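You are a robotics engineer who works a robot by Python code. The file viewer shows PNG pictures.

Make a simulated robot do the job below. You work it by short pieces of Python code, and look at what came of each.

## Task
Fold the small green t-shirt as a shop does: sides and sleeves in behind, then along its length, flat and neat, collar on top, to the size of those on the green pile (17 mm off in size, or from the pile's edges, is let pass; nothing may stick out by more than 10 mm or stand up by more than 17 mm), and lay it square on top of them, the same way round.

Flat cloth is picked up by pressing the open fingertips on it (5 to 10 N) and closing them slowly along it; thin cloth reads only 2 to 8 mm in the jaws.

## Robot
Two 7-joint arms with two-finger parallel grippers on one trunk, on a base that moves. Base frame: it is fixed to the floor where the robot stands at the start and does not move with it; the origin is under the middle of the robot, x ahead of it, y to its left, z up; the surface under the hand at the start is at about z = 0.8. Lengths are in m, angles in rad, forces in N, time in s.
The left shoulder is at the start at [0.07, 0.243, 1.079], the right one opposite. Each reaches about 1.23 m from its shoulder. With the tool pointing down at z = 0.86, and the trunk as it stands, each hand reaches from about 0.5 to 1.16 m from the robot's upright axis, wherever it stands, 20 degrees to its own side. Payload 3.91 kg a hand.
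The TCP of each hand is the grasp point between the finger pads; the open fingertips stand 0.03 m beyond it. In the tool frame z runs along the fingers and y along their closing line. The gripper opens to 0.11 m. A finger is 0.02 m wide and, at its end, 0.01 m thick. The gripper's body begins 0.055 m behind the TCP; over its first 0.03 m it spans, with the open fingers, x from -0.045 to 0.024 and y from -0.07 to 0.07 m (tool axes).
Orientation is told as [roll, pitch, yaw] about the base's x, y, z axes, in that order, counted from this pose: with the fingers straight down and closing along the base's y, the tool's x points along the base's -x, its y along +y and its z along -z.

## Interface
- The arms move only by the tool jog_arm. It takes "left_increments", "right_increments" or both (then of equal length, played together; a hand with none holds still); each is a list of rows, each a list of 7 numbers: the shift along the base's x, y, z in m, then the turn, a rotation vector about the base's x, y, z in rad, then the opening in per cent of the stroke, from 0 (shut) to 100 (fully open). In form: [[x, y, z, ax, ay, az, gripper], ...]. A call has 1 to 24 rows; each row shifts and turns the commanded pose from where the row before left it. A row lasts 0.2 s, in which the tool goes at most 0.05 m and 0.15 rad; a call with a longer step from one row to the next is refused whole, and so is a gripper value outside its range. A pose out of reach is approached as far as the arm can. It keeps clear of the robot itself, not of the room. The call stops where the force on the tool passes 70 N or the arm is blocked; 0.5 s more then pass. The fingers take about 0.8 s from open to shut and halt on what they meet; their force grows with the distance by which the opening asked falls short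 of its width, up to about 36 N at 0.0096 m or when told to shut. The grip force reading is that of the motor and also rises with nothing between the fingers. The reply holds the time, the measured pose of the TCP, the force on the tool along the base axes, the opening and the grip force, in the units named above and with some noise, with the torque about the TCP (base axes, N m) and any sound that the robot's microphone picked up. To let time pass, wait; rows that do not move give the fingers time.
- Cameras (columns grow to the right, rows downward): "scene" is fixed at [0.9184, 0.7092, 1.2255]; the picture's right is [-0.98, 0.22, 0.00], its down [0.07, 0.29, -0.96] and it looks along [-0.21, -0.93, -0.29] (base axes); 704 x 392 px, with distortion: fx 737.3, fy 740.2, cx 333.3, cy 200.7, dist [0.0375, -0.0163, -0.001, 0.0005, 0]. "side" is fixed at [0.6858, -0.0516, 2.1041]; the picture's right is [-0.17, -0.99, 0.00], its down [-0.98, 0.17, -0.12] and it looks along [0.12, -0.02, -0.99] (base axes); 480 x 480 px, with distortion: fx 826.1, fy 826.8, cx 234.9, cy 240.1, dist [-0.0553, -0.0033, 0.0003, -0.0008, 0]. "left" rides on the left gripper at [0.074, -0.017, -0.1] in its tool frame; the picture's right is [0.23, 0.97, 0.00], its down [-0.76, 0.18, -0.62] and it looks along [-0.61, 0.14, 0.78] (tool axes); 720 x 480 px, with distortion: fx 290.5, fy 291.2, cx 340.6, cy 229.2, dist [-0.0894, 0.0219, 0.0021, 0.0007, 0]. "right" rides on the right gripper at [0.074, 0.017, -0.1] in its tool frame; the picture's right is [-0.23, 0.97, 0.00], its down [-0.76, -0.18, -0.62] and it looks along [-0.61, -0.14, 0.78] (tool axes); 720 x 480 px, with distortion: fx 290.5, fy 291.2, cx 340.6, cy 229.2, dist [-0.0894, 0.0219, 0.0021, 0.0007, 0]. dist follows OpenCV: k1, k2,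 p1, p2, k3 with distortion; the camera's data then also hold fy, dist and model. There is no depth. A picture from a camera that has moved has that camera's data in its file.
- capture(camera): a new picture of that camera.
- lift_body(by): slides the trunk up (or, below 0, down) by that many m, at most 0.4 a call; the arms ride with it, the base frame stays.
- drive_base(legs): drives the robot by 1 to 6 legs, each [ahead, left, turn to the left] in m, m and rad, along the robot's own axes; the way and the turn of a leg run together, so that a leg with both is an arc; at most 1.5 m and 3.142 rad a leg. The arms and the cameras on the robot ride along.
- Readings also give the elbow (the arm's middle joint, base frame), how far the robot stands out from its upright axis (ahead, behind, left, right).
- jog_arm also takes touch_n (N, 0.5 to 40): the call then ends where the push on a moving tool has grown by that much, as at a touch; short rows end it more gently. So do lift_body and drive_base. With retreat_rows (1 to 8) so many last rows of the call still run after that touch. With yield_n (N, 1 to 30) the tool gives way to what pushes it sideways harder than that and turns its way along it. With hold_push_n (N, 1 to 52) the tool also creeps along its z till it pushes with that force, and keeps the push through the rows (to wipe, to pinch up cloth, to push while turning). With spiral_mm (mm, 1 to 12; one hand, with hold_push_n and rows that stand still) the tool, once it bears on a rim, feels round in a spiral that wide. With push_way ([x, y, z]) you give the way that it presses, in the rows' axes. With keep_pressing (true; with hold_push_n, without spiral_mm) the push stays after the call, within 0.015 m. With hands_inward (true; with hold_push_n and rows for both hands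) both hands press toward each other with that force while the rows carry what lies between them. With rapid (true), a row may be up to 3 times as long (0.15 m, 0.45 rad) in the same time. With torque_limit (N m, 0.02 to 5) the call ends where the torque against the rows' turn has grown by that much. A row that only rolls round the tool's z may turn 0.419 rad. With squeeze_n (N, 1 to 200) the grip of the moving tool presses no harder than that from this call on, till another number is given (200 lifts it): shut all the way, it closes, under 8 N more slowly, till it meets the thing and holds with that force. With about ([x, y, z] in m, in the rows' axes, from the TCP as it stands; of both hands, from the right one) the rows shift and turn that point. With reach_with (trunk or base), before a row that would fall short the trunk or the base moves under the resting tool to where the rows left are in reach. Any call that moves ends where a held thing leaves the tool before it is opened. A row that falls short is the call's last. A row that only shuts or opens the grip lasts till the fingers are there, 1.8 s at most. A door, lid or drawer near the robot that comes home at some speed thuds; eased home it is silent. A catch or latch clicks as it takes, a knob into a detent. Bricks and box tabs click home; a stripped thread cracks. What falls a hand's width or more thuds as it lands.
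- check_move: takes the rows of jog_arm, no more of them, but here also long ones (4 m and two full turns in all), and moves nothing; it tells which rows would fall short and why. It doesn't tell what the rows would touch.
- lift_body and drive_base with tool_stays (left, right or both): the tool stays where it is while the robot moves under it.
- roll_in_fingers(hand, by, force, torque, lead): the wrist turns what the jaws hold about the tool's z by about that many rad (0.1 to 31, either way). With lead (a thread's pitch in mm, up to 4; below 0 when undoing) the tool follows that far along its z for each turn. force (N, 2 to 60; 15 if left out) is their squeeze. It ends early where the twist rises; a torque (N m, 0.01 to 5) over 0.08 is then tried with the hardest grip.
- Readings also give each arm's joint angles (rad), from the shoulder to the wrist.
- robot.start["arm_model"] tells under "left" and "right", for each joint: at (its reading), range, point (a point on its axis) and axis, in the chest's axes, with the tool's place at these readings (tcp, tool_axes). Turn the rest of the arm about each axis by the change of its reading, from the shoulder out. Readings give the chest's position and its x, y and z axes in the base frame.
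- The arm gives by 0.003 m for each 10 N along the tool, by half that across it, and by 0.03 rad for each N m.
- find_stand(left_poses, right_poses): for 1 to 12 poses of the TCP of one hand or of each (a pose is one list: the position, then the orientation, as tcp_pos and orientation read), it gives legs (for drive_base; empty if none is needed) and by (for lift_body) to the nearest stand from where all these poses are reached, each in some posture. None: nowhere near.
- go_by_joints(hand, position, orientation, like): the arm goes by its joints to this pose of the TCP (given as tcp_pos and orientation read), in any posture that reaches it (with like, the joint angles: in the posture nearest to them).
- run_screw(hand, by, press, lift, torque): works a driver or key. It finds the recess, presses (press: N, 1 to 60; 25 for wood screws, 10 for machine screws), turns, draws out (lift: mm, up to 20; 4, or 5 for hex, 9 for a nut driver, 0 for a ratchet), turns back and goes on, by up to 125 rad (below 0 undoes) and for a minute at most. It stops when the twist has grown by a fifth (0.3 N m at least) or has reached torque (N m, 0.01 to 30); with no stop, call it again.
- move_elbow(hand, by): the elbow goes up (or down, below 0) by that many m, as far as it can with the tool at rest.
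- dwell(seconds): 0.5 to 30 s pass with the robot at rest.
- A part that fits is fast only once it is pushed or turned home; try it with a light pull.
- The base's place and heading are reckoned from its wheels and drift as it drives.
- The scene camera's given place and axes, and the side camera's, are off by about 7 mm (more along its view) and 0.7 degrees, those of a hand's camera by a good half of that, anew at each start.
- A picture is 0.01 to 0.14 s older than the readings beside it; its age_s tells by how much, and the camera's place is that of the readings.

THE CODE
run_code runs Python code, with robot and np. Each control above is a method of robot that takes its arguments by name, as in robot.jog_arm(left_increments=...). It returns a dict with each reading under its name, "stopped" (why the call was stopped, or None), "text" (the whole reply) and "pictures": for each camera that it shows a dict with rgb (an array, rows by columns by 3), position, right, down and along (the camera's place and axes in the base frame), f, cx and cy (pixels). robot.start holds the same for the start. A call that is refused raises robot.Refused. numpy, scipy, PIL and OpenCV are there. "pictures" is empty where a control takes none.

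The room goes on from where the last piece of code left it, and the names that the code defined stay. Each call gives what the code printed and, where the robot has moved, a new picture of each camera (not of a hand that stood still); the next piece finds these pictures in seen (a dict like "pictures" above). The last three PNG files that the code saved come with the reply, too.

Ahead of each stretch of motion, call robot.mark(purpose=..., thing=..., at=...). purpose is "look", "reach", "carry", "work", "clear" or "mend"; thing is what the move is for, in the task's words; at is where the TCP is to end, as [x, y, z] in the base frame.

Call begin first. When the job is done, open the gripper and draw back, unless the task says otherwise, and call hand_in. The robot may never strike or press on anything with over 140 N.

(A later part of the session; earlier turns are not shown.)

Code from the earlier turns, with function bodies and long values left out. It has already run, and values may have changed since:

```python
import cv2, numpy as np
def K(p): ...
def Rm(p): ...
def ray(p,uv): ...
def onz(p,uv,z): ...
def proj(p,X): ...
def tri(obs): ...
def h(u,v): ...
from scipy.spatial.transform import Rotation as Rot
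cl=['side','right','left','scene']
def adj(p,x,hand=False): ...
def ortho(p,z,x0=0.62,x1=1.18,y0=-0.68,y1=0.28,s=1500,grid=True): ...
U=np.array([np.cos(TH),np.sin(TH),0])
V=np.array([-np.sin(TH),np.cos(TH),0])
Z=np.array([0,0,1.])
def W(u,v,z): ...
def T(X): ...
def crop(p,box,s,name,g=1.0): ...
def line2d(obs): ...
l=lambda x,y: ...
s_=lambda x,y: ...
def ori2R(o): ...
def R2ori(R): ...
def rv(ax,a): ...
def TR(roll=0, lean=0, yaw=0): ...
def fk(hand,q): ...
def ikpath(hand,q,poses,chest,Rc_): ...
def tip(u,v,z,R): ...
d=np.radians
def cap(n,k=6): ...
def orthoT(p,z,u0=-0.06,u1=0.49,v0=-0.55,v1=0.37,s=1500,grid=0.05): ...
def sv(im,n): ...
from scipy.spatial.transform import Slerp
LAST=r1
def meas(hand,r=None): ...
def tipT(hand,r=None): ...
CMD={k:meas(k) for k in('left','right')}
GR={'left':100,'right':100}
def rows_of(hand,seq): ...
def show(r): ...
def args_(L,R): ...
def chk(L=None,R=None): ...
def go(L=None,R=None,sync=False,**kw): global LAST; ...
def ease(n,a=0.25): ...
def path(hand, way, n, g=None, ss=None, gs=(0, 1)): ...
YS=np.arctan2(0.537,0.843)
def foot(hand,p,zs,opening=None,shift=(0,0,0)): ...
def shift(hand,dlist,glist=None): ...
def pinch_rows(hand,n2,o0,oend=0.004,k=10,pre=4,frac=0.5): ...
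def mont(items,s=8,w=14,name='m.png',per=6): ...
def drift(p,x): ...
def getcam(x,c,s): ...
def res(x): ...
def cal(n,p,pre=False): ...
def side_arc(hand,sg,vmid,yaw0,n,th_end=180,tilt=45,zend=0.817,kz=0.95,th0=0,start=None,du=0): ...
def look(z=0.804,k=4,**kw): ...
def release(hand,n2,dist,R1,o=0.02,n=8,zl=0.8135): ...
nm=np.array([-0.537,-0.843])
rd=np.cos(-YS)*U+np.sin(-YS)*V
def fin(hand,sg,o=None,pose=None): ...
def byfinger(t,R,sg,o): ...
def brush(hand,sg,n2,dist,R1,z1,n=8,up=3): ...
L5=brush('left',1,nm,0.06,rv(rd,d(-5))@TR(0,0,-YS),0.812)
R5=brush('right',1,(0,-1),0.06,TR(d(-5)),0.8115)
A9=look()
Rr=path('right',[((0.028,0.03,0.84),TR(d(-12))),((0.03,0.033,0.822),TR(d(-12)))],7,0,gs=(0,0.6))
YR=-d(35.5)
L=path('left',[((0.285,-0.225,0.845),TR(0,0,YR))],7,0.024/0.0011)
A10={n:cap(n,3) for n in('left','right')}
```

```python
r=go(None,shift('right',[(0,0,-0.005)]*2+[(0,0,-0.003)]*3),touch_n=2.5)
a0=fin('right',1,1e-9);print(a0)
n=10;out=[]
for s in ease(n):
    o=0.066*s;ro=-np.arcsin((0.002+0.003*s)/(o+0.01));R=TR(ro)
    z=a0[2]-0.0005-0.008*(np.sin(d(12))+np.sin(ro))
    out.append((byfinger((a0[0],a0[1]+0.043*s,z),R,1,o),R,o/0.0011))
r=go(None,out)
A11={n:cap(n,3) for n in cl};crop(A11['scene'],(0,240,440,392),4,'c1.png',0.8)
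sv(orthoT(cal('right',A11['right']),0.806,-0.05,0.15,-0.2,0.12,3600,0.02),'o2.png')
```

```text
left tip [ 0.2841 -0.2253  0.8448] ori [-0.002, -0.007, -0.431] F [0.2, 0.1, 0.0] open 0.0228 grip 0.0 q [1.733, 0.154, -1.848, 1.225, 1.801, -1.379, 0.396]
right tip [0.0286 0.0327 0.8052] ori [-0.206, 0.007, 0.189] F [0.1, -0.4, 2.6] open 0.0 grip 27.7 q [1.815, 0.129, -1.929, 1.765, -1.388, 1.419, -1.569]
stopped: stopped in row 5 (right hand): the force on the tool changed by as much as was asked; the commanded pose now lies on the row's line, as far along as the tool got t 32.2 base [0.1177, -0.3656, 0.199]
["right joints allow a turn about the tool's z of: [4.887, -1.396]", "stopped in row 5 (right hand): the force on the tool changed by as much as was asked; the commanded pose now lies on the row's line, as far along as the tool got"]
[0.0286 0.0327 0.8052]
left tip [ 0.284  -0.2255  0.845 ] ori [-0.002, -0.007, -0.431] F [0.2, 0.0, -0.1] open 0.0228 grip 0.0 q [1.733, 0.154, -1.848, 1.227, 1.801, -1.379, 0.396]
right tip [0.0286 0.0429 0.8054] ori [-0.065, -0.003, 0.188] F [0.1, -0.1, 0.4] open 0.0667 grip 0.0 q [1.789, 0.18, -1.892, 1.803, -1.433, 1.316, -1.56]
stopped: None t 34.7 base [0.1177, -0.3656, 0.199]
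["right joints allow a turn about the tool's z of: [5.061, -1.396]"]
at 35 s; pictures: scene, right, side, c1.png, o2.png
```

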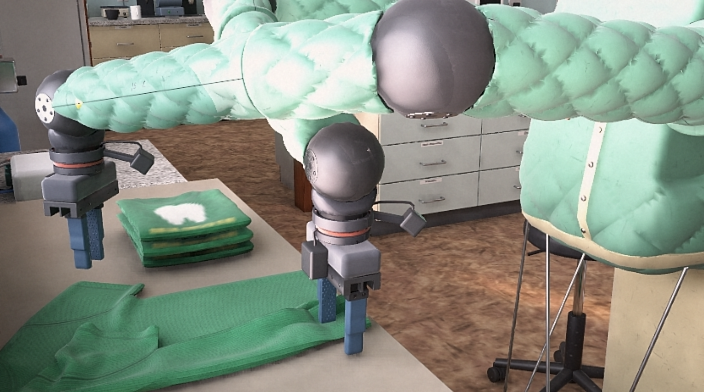

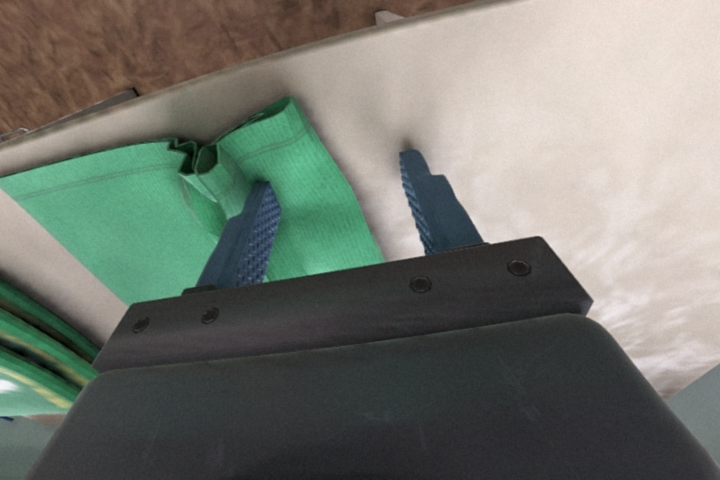

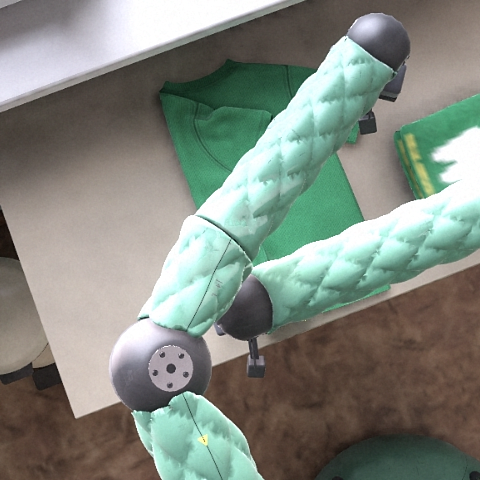

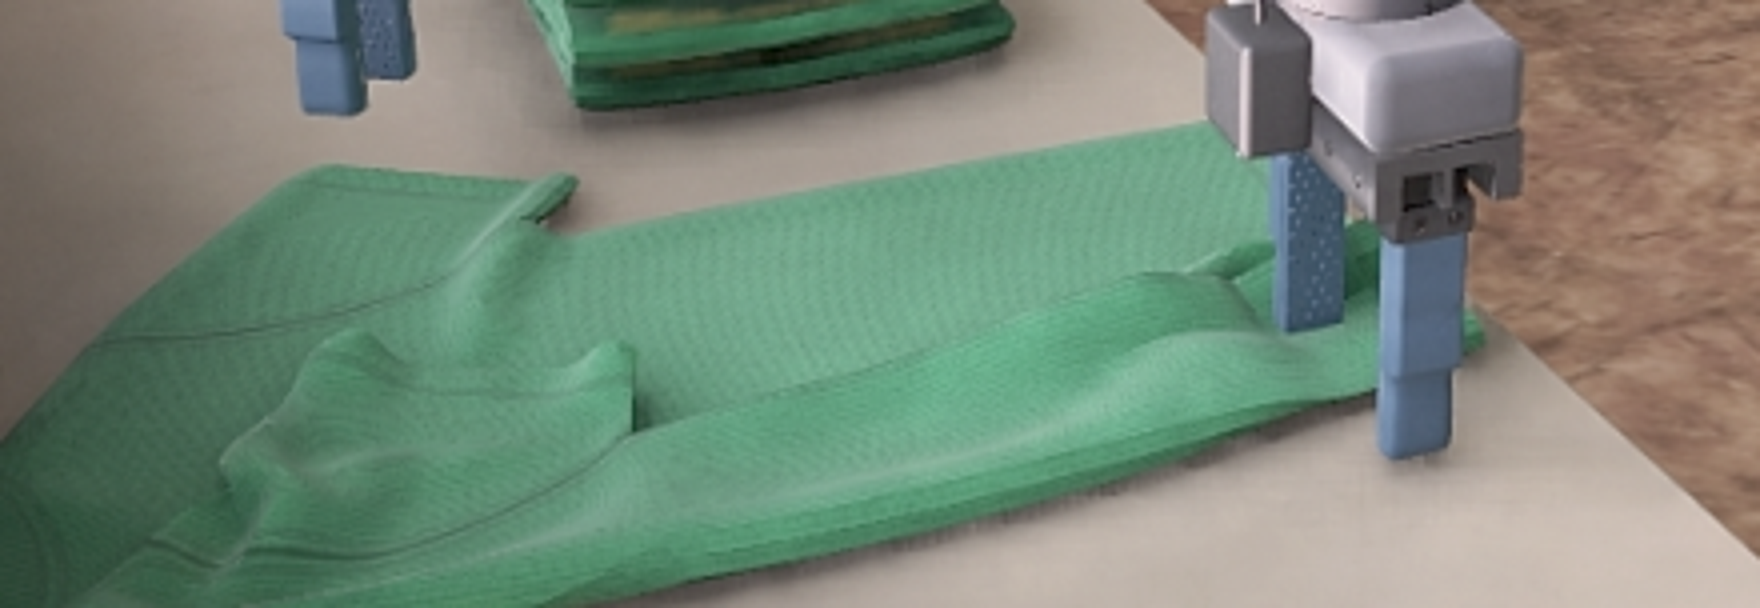

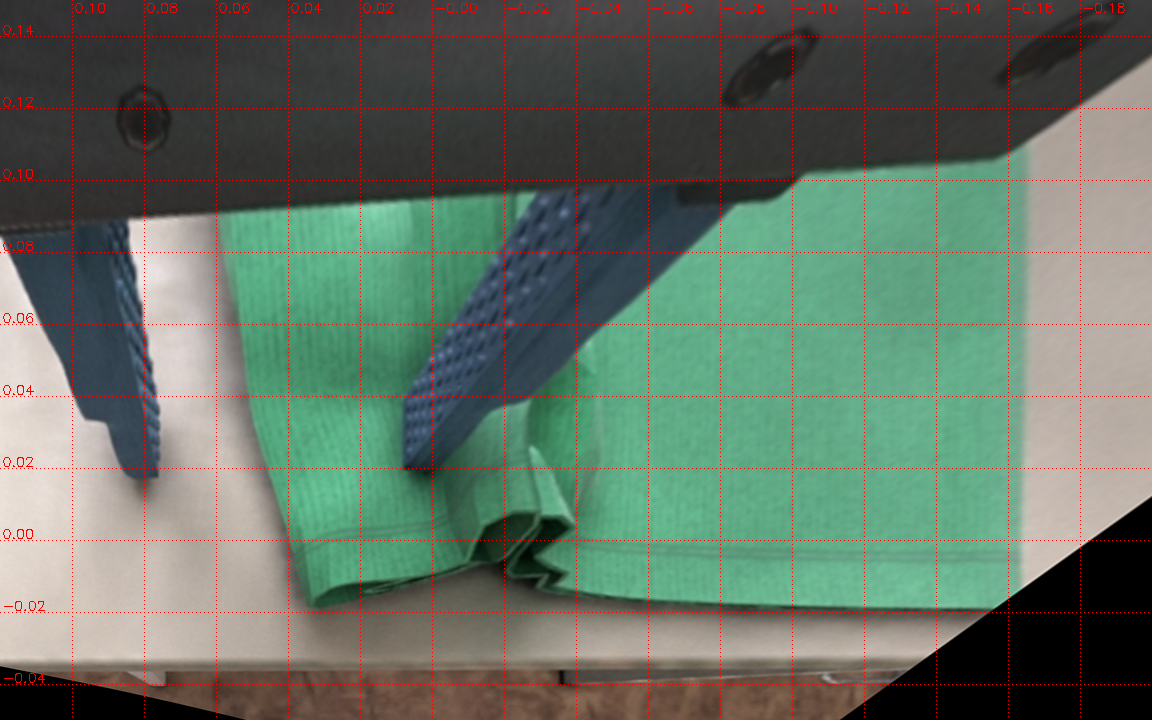

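```python
o=0.066;b0=fin('right',-1,o);print(b0);Rp=CMD['right'][1];R1=TR(d(4));sl=Slerp([0,1],Rot.from_matrix([Rp,R1]));out=[]
for i in range(3):
    f=(i+1)/3;R=sl(f).as_matrix();out.append((byfinger((b0[0],b0[1],b0[2]+(0.8043-b0[2])*f),R,-1,o),R,GR['right']))
for s in ease(7): out.append((byfinger((b0[0]-0.003*s,b0[1]+0.047*s,0.8043),R1,-1,o),R1,GR['right']))
robot.mark(purpose='mend',thing='draw the bunched hem of the t-shirt flat',at=list(out[-1][0]))
r=go(None,out)
A12={n:cap(n,3) for n in cl};crop(A12['scene'],(0,240,440,392),4,'c1.png',0.8)
sv(orthoT(cal('right',A12['right']),0.806,-0.05,0.15,-0.2,0.12,3600,0.02),'o2.png')
```

```text
[0.0286 0.0098 0.8079]
left tip [ 0.284  -0.2255  0.8451] ori [-0.002, -0.007, -0.431] F [0.3, 0.2, 0.0] open 0.0228 grip 0.1 q [1.733, 0.154, -1.848, 1.225, 1.801, -1.379, 0.396]
right tip [0.026  0.0889 0.8072] ori [0.061, -0.004, 0.189] F [0.6, -1.1, 3.8] open 0.067 grip 0.5 q [1.758, 0.157, -1.852, 1.778, -1.454, 1.229, -1.546]
stopped: None t 37.0 base [0.1177, -0.3656, 0.199]
["right joints allow a turn about the tool's z of: [5.061, -1.396]"]
at 37 s; pictures: scene, right, side, c1.png, o2.png
```

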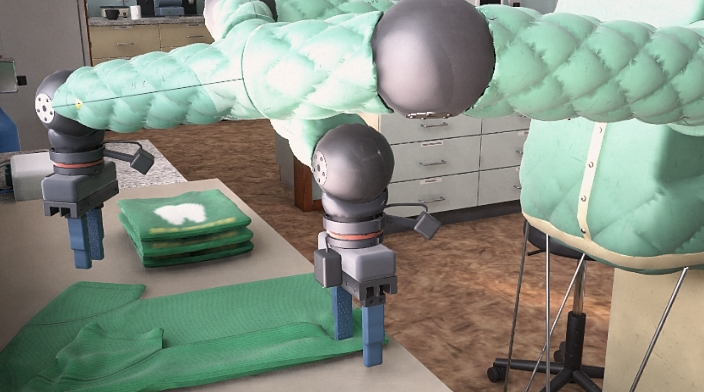

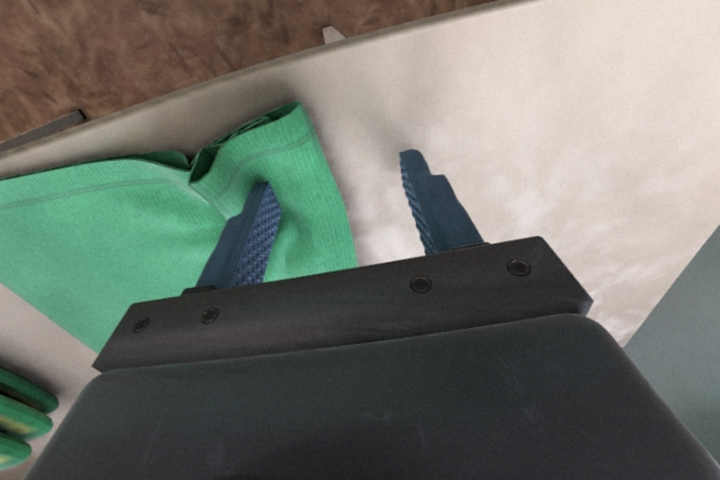

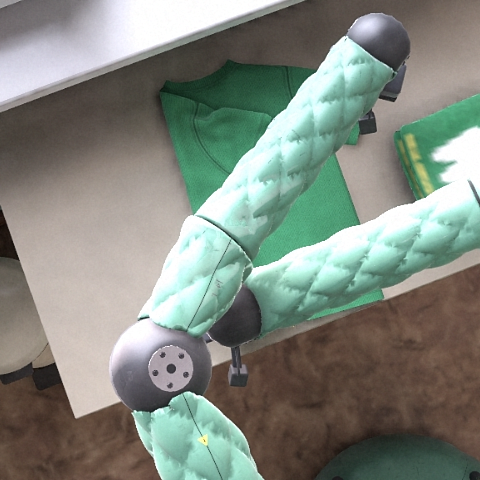

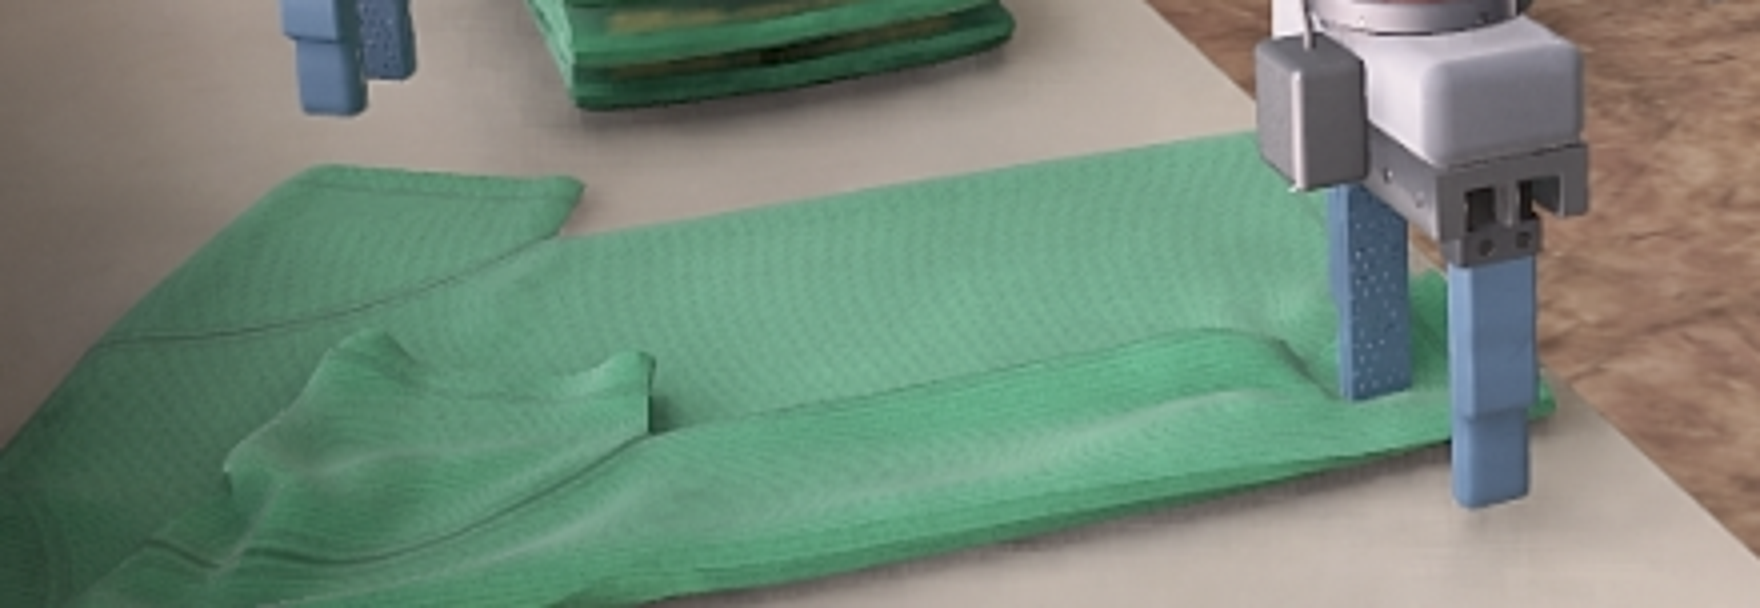

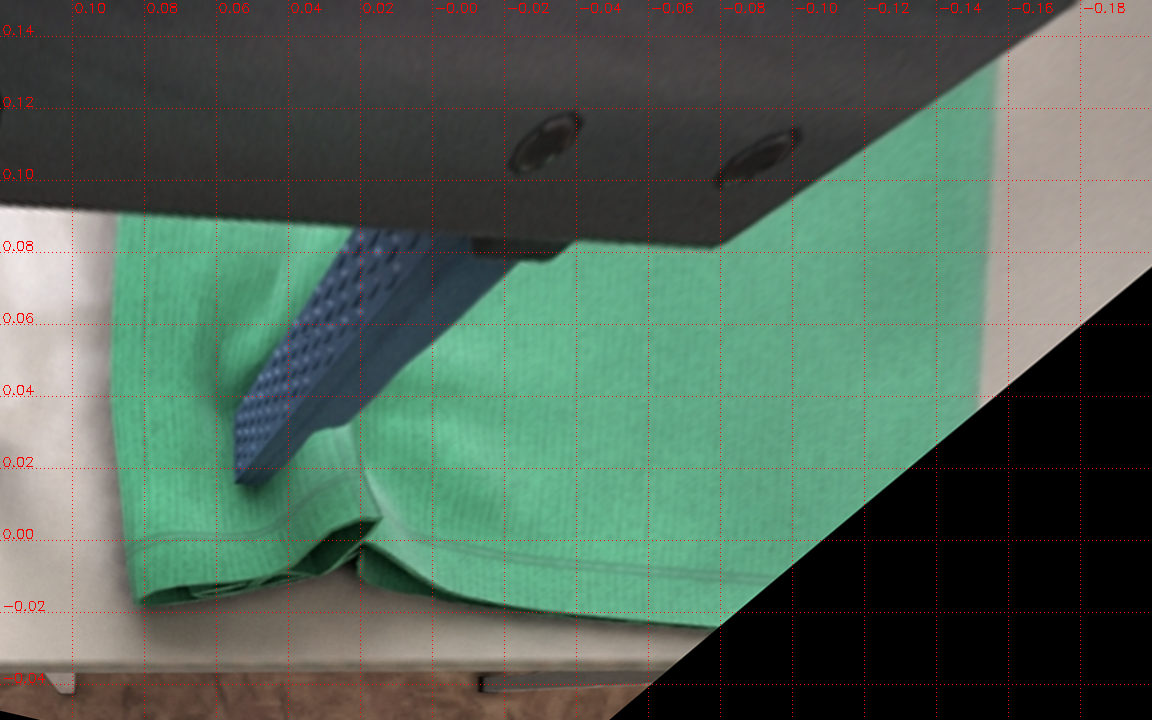

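```python
Rr=path('right',[((0.025,0.08,0.835),TR(d(3))),((0.01,-0.03,0.865),TR()),((0.0,-0.135,0.835),TR(0,0,d(-3)))],11,0.024/0.0011,gs=(0.2,0.9))
robot.mark(purpose='reach',thing='right side of the small green t-shirt',at=list(Rr[-1][0]))
r=go(None,Rr)
A13=look();crop(A13['scene'],(0,240,440,392),4,'c1.png',0.8)
sv(np.hstack([orthoT(cal('right',A13['right']),0.803,-0.06,0.2,-0.2,0.12,2700,0.02),(255*(orthoT(cal('left',A13['left']),0.803,0.17,0.43,-0.3,0.05,2700,0.02)/255.)**.7).astype('u1')]),'o2.png')
```

```text
left tip [ 0.284  -0.2265  0.8448] ori [-0.002, -0.005, -0.431] F [0.2, 0.1, 0.2] open 0.0228 grip 0.0 q [1.731, 0.154, -1.85, 1.225, 1.799, -1.377, 0.394]
right tip [ 0.0008 -0.1348  0.8353] ori [0.002, -0.002, 0.14] F [0.1, 0.0, -0.1] open 0.0244 grip 0.1 q [1.506, 0.593, -1.536, 2.1, -1.632, 1.597, -1.574]
stopped: None t 41.1 base [0.1177, -0.3656, 0.199]
["right joints allow a turn about the tool's z of: [4.538, -1.396]"]
at 41 s; pictures: scene, right, side, o1.png, c1.png, o2.png
```

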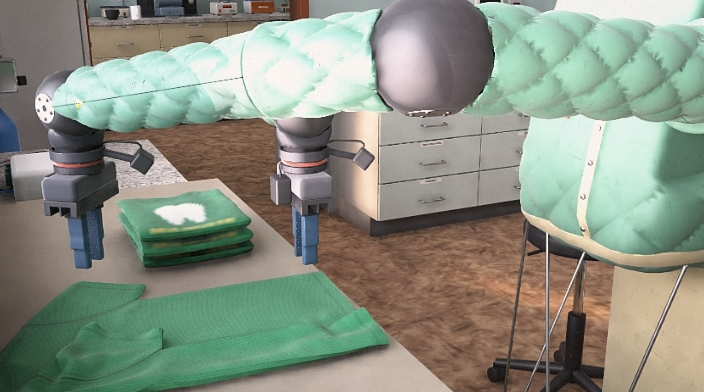

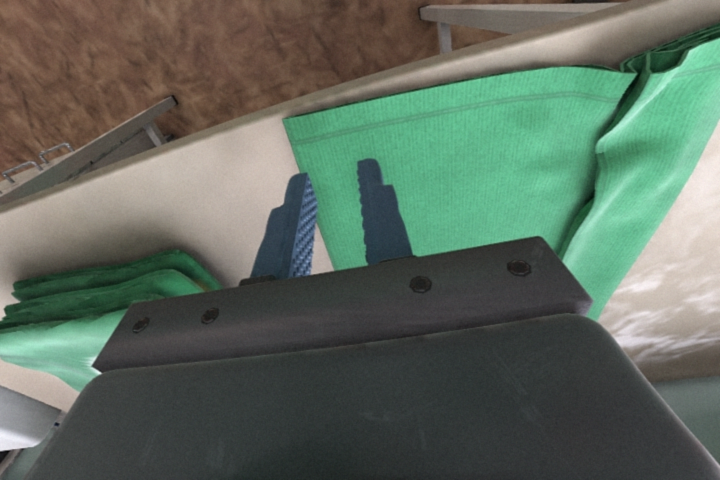

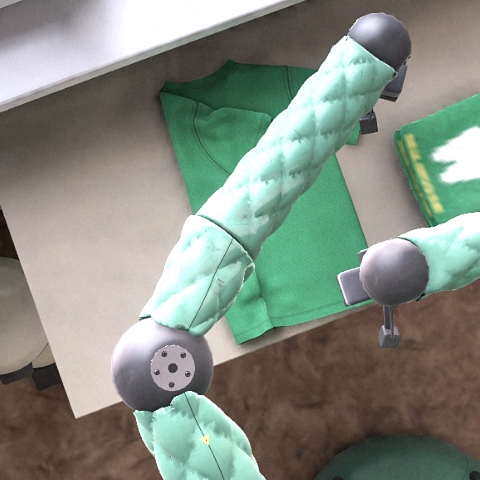

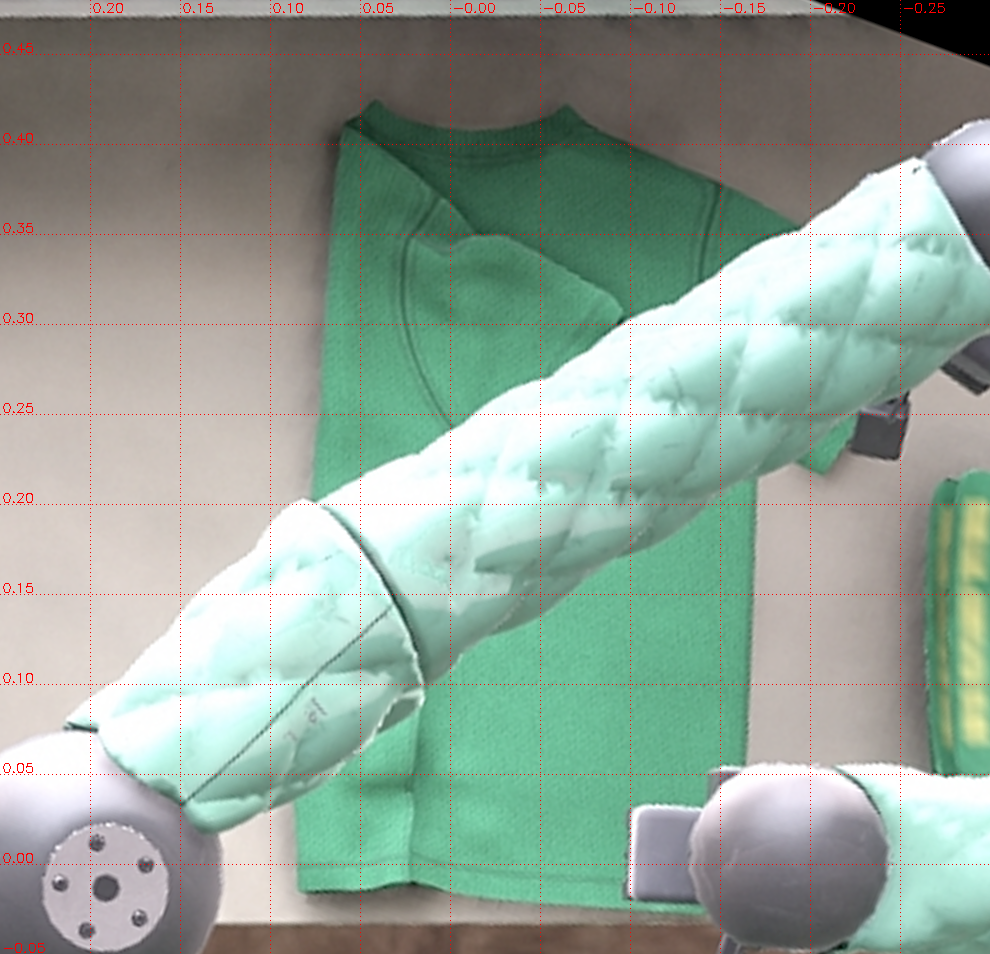

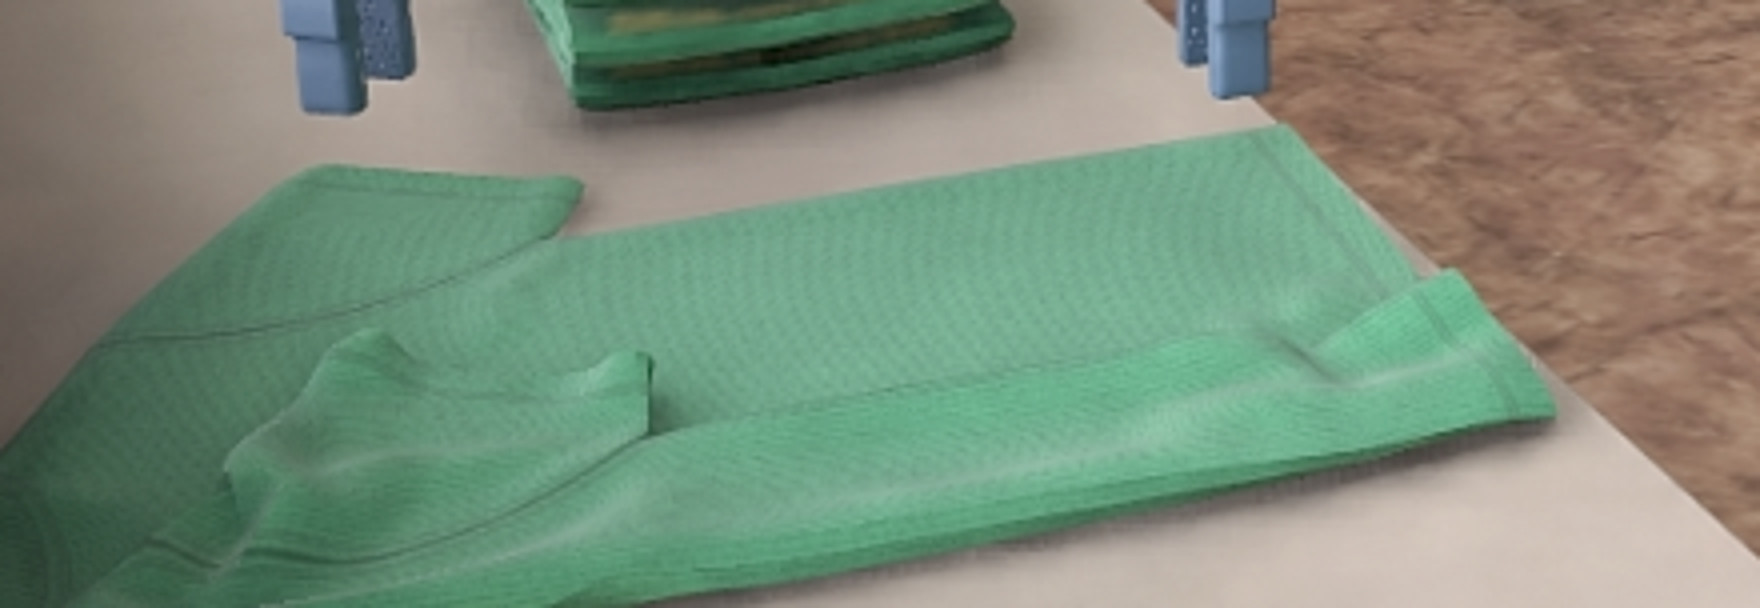

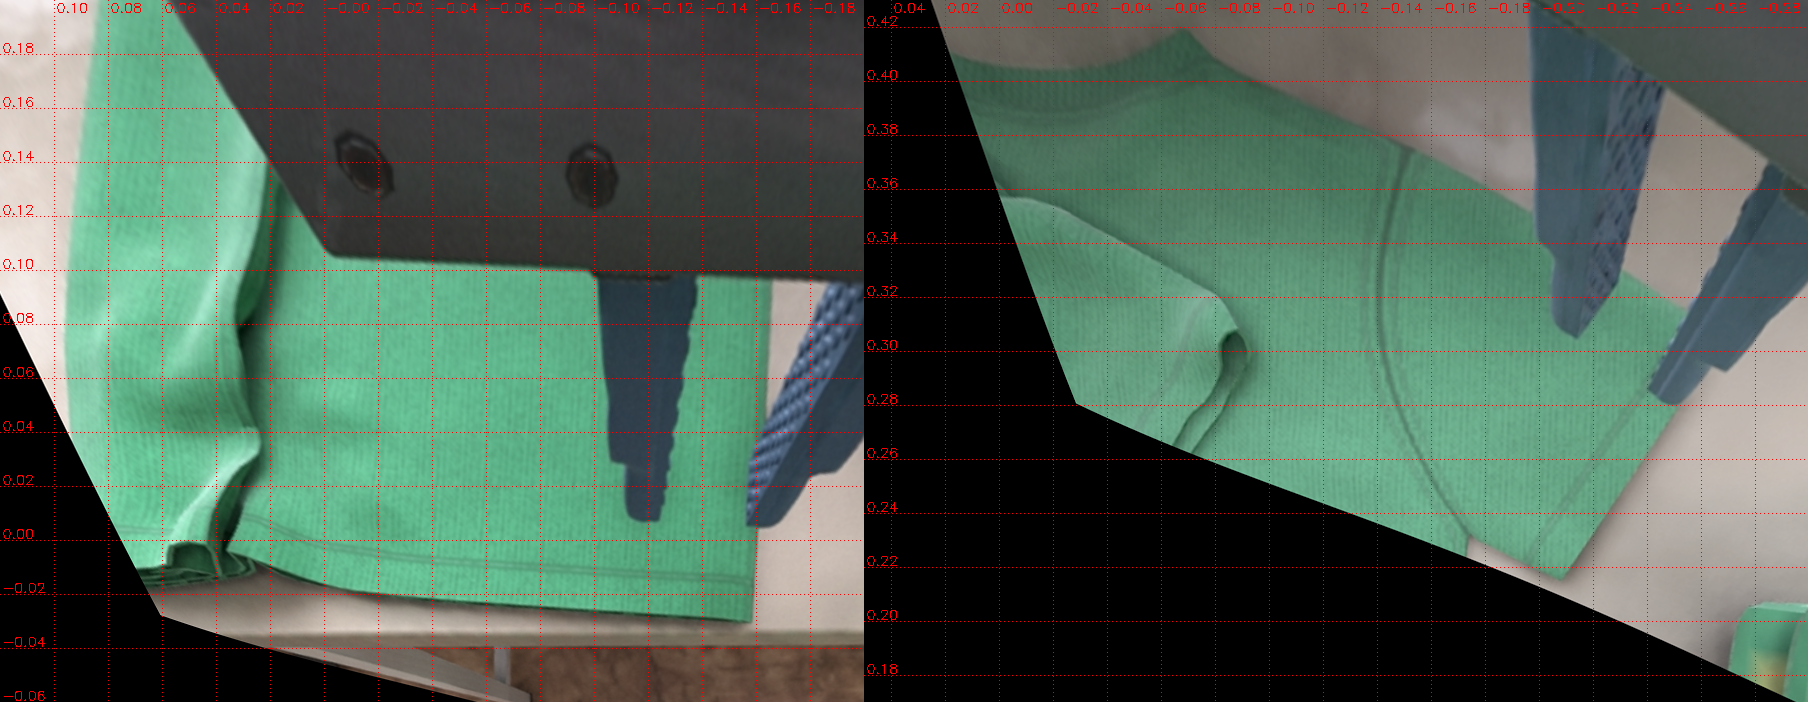

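```python
def gmask(rgb):
    a=cv2.GaussianBlur(rgb.astype('f4'),(0,0),0.7);return (a[...,1]-a[...,0])/(a[...,1]+a[...,0]+1)
def edge(p,z,P0_,P1_,thr=0.12):
    t=np.linspace(0,1,400)[:,None];Q=np.array(P0_)*(1-t)+np.array(P1_)*t
    uv=proj(p,[W(a,b,z) for a,b in Q]).astype('f4');g=cv2.remap(gmask(p['rgb']),uv[:,:1],uv[:,1:],cv2.INTER_LINEAR).ravel()
    i=np.argmax(g>thr);return Q[i]
pr,pl,ps=cal('right',A13['right']),cal('left',A13['left']),cal('side',A13['side'])
print([edge(pr,0.802,(u,-0.165),(u,-0.14)) for u in(-0.025,-0.015,-0.005,0.0)])
ce=np.array([edge(pl,0.802,(u,-0.27),(u,-0.19)) for u in(0.23,0.24,0.25,0.26,0.27)]);print(ce,np.polyfit(ce[:,0],ce[:,1],1))
print([edge(pl,0.802,(0.39,v),(0.3,v)) for v in(-0.16,-0.18)],[edge(cal('left',A10['left']),0.802,(0.34,v),(0.29,v)) for v in(-0.235,-0.24)])
print([edge(ps,0.804,(u,0.11),(u,0.03)) for u in(-0.01,0.01,0.21,0.25,0.3,0.35,0.4)])
```

```text
[array([-0.025 , -0.1587]), array([-0.015 , -0.1591]), array([-0.005 , -0.1599]), array([ 0.    , -0.1602])]
[[ 0.23   -0.2185]
 [ 0.24   -0.2251]
 [ 0.25   -0.2319]
 [ 0.26   -0.2385]
 [ 0.27   -0.2453]] [-0.6717 -0.0639]
[array([ 0.3724, -0.16  ]), array([ 0.3618, -0.18  ])] [array([ 0.3281, -0.235 ]), array([ 0.3246, -0.24  ])]
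[array([-0.01  ,  0.0849]), array([0.01  , 0.0853]), array([0.21  , 0.0767]), array([0.25  , 0.0727]), array([0.3   , 0.0699]), array([0.35  , 0.0665]), array([0.4   , 0.0617])]
at 41 s; pictures: none, as the robot has not moved
```

```python
OP2=0.026;nL=np.array([-0.5576,-0.830]);YR=-np.arctan2(0.5576,0.830);nR=np.array([-0.06,-0.998]);YH=-0.06
cL=np.array([0.2935,-0.261])-(0.004+OP2/2)*nL;cR=np.array([-0.007,-0.1597])-(0.004+OP2/2)*nR
# re-base on the measured poses (both hands are free)
for k in('left','right'): CMD[k]=meas(k)
L=path('left',[((*cL,0.822),TR(0,0,YR)),((*cL,0.811),TR(0,0,YR))],5,OP2/0.0011,gs=(0,0.3));Rr=path('right',[((*cR,0.822),TR(0,0,YH)),((*cR,0.811),TR(0,0,YH))],5,OP2/0.0011,gs=(0,0.3))
robot.mark(purpose='reach',thing='right side and sleeve of the small green t-shirt',at=list(L[-1][0]-0.008*Z))
r=go(L,Rr)
dl=[(0,0,-0.003)]*4
r=go(shift('left',dl),shift('right',dl),touch_n=3)
A14={n:cap(n,3) for n in('left','right')}
sv(np.hstack([foot(n,cal(n,A14[n]),[(None,(255,255,0))])[150:550,500:900] for n in('left','right')]).repeat(2,0).repeat(2,1),'o1.png')
```

```text
left tip [ 0.3033 -0.2445  0.8105] ori [-0.002, -0.005, -0.4] F [0.0, 0.0, 0.0] open 0.0257 grip 0.0 q [1.679, 0.098, -1.85, 1.124, 1.777, -1.363, 0.391]
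right tip [-0.0066 -0.1426  0.8108] ori [0.002, -0.002, 0.129] F [0.0, 0.1, 0.1] open 0.0244 grip 0.0 q [1.485, 0.611, -1.566, 2.119, -1.667, 1.569, -1.562]
stopped: None t 43.2 base [0.1177, -0.3656, 0.199]
["left joints allow a turn about the tool's z of: [3.316, -2.618]", "right joints allow a turn about the tool's z of: [4.538, -1.396]"]
left tip [ 0.3029 -0.2449  0.8032] ori [-0.002, -0.005, -0.4] F [0.3, -0.1, 1.7] open 0.0257 grip 0.1 q [1.669, 0.098, -1.848, 1.122, 1.768, -1.361, 0.391]
right tip [-0.0064 -0.1432  0.8029] ori [0.003, -0.002, 0.129] F [0.2, -0.1, 0.7] open 0.0244 grip 0.1 q [1.475, 0.613, -1.571, 2.115, -1.679, 1.562, -1.566]
stopped: stopped in row 4 (left hand): the force on the tool changed by as much as was asked; the commanded pose now lies on the row's line, as far along as the tool got t 44.7 base [0.1177, -0.3656, 0.199]
["left joints allow a turn about the tool's z of: [3.316, -2.618]", "right joints allow a turn about the tool's z of: [4.712, -1.396]", "stopped in row 4 (left hand): the force on the tool changed by as much as was asked; the commanded pose now lies on the row's line, as far along as the tool got"]
at 45 s; pictures: scene, right, left, side, o1.png
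```

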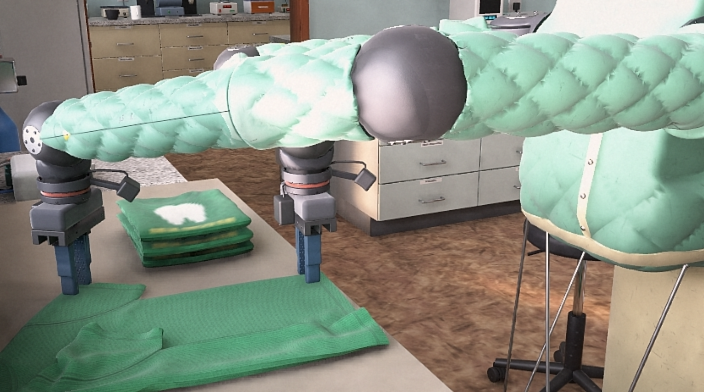

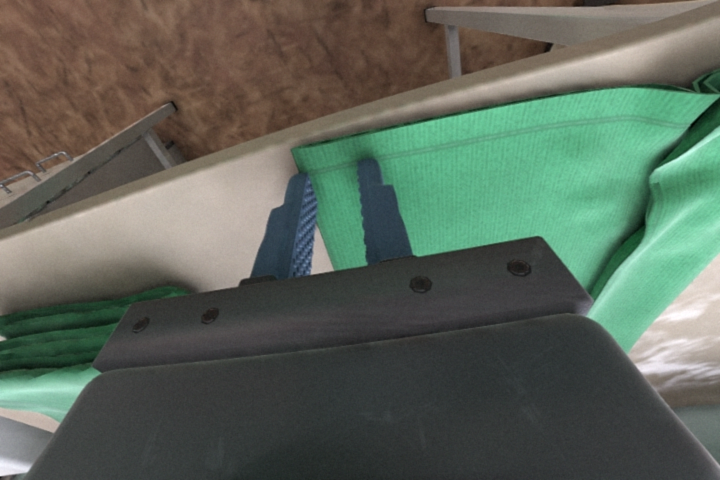

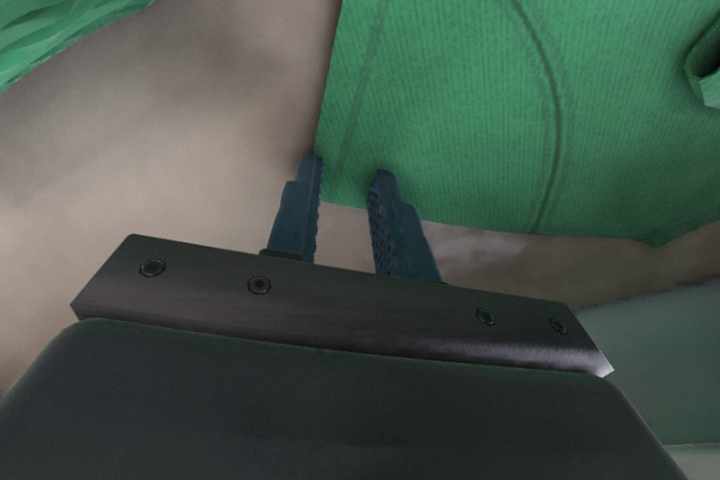

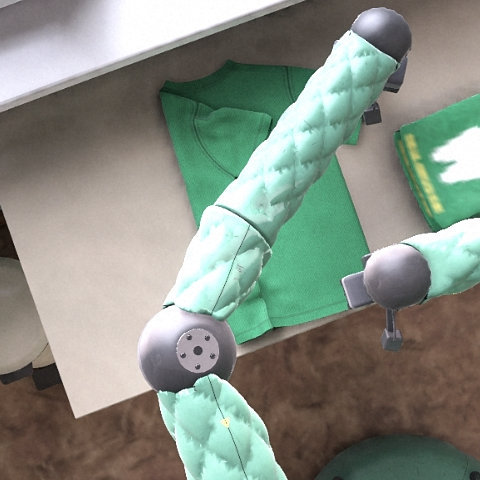

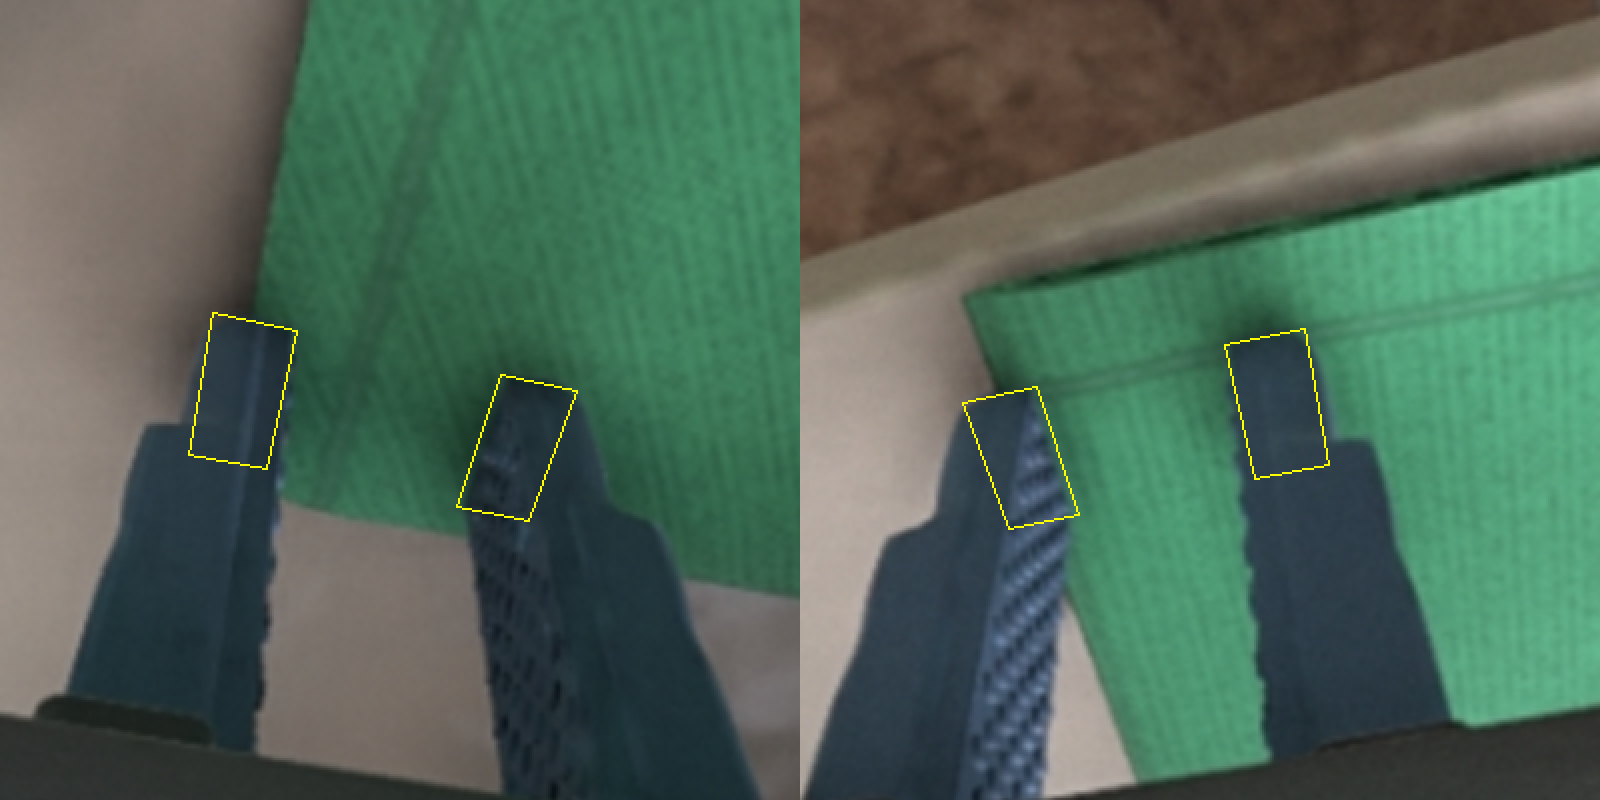

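```python
def fixcmd(hands=('left','right'),k=0.0003):
    for hn in hands:
        p,R=meas(hn);F=np.array(LAST[hn+'_ft_force']);CMD[hn]=(p+R[:,2]*max(0,-F@R[:,2])*k,R)
robot.mark(purpose='work',thing='pinch the right side and sleeve of the t-shirt',at=list(CMD['left'][0]-0.011*(nL[0]*U+nL[1]*V)))
Lp=pinch_rows('left',nL,0.0257,k=7,frac=0.55);Rp_=pinch_rows('right',nR,0.0244,k=7,frac=0.3)
for i in range(4): Lp[i]=(Lp[i][0],Lp[i][1],GR['left']);Rp_[i]=(Rp_[i][0],Rp_[i][1],GR['right'])
r=go(Lp,Rp_,hold_push_n=7);fixcmd(k=0.00035)
A15=look();crop(A15['right'],(240,100,440,280),5,'c1.png',0.8);crop(A15['left'],(260,60,460,260),4,'c2.png',0.7)
```

```text
left tip [ 0.31   -0.2352  0.8027] ori [-0.005, 0.0, -0.4] F [-1.1, -1.3, 7.2] open 0.0 grip 8.3 q [1.66, 0.103, -1.841, 1.1, 1.768, -1.372, 0.367]
right tip [-0.0056 -0.1368  0.8023] ori [-0.005, 0.002, 0.129] F [-1.0, 0.9, 5.9] open 0.0 grip 28.7 q [1.473, 0.595, -1.573, 2.103, -1.677, 1.569, -1.56]
stopped: None t 52.3 base [0.1177, -0.3656, 0.199]
["left joints allow a turn about the tool's z of: [3.316, -2.618]", "right joints allow a turn about the tool's z of: [4.538, -1.396]"]
at 52 s; pictures: scene, right, left, side, o1.png, c1.png, c2.png
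```

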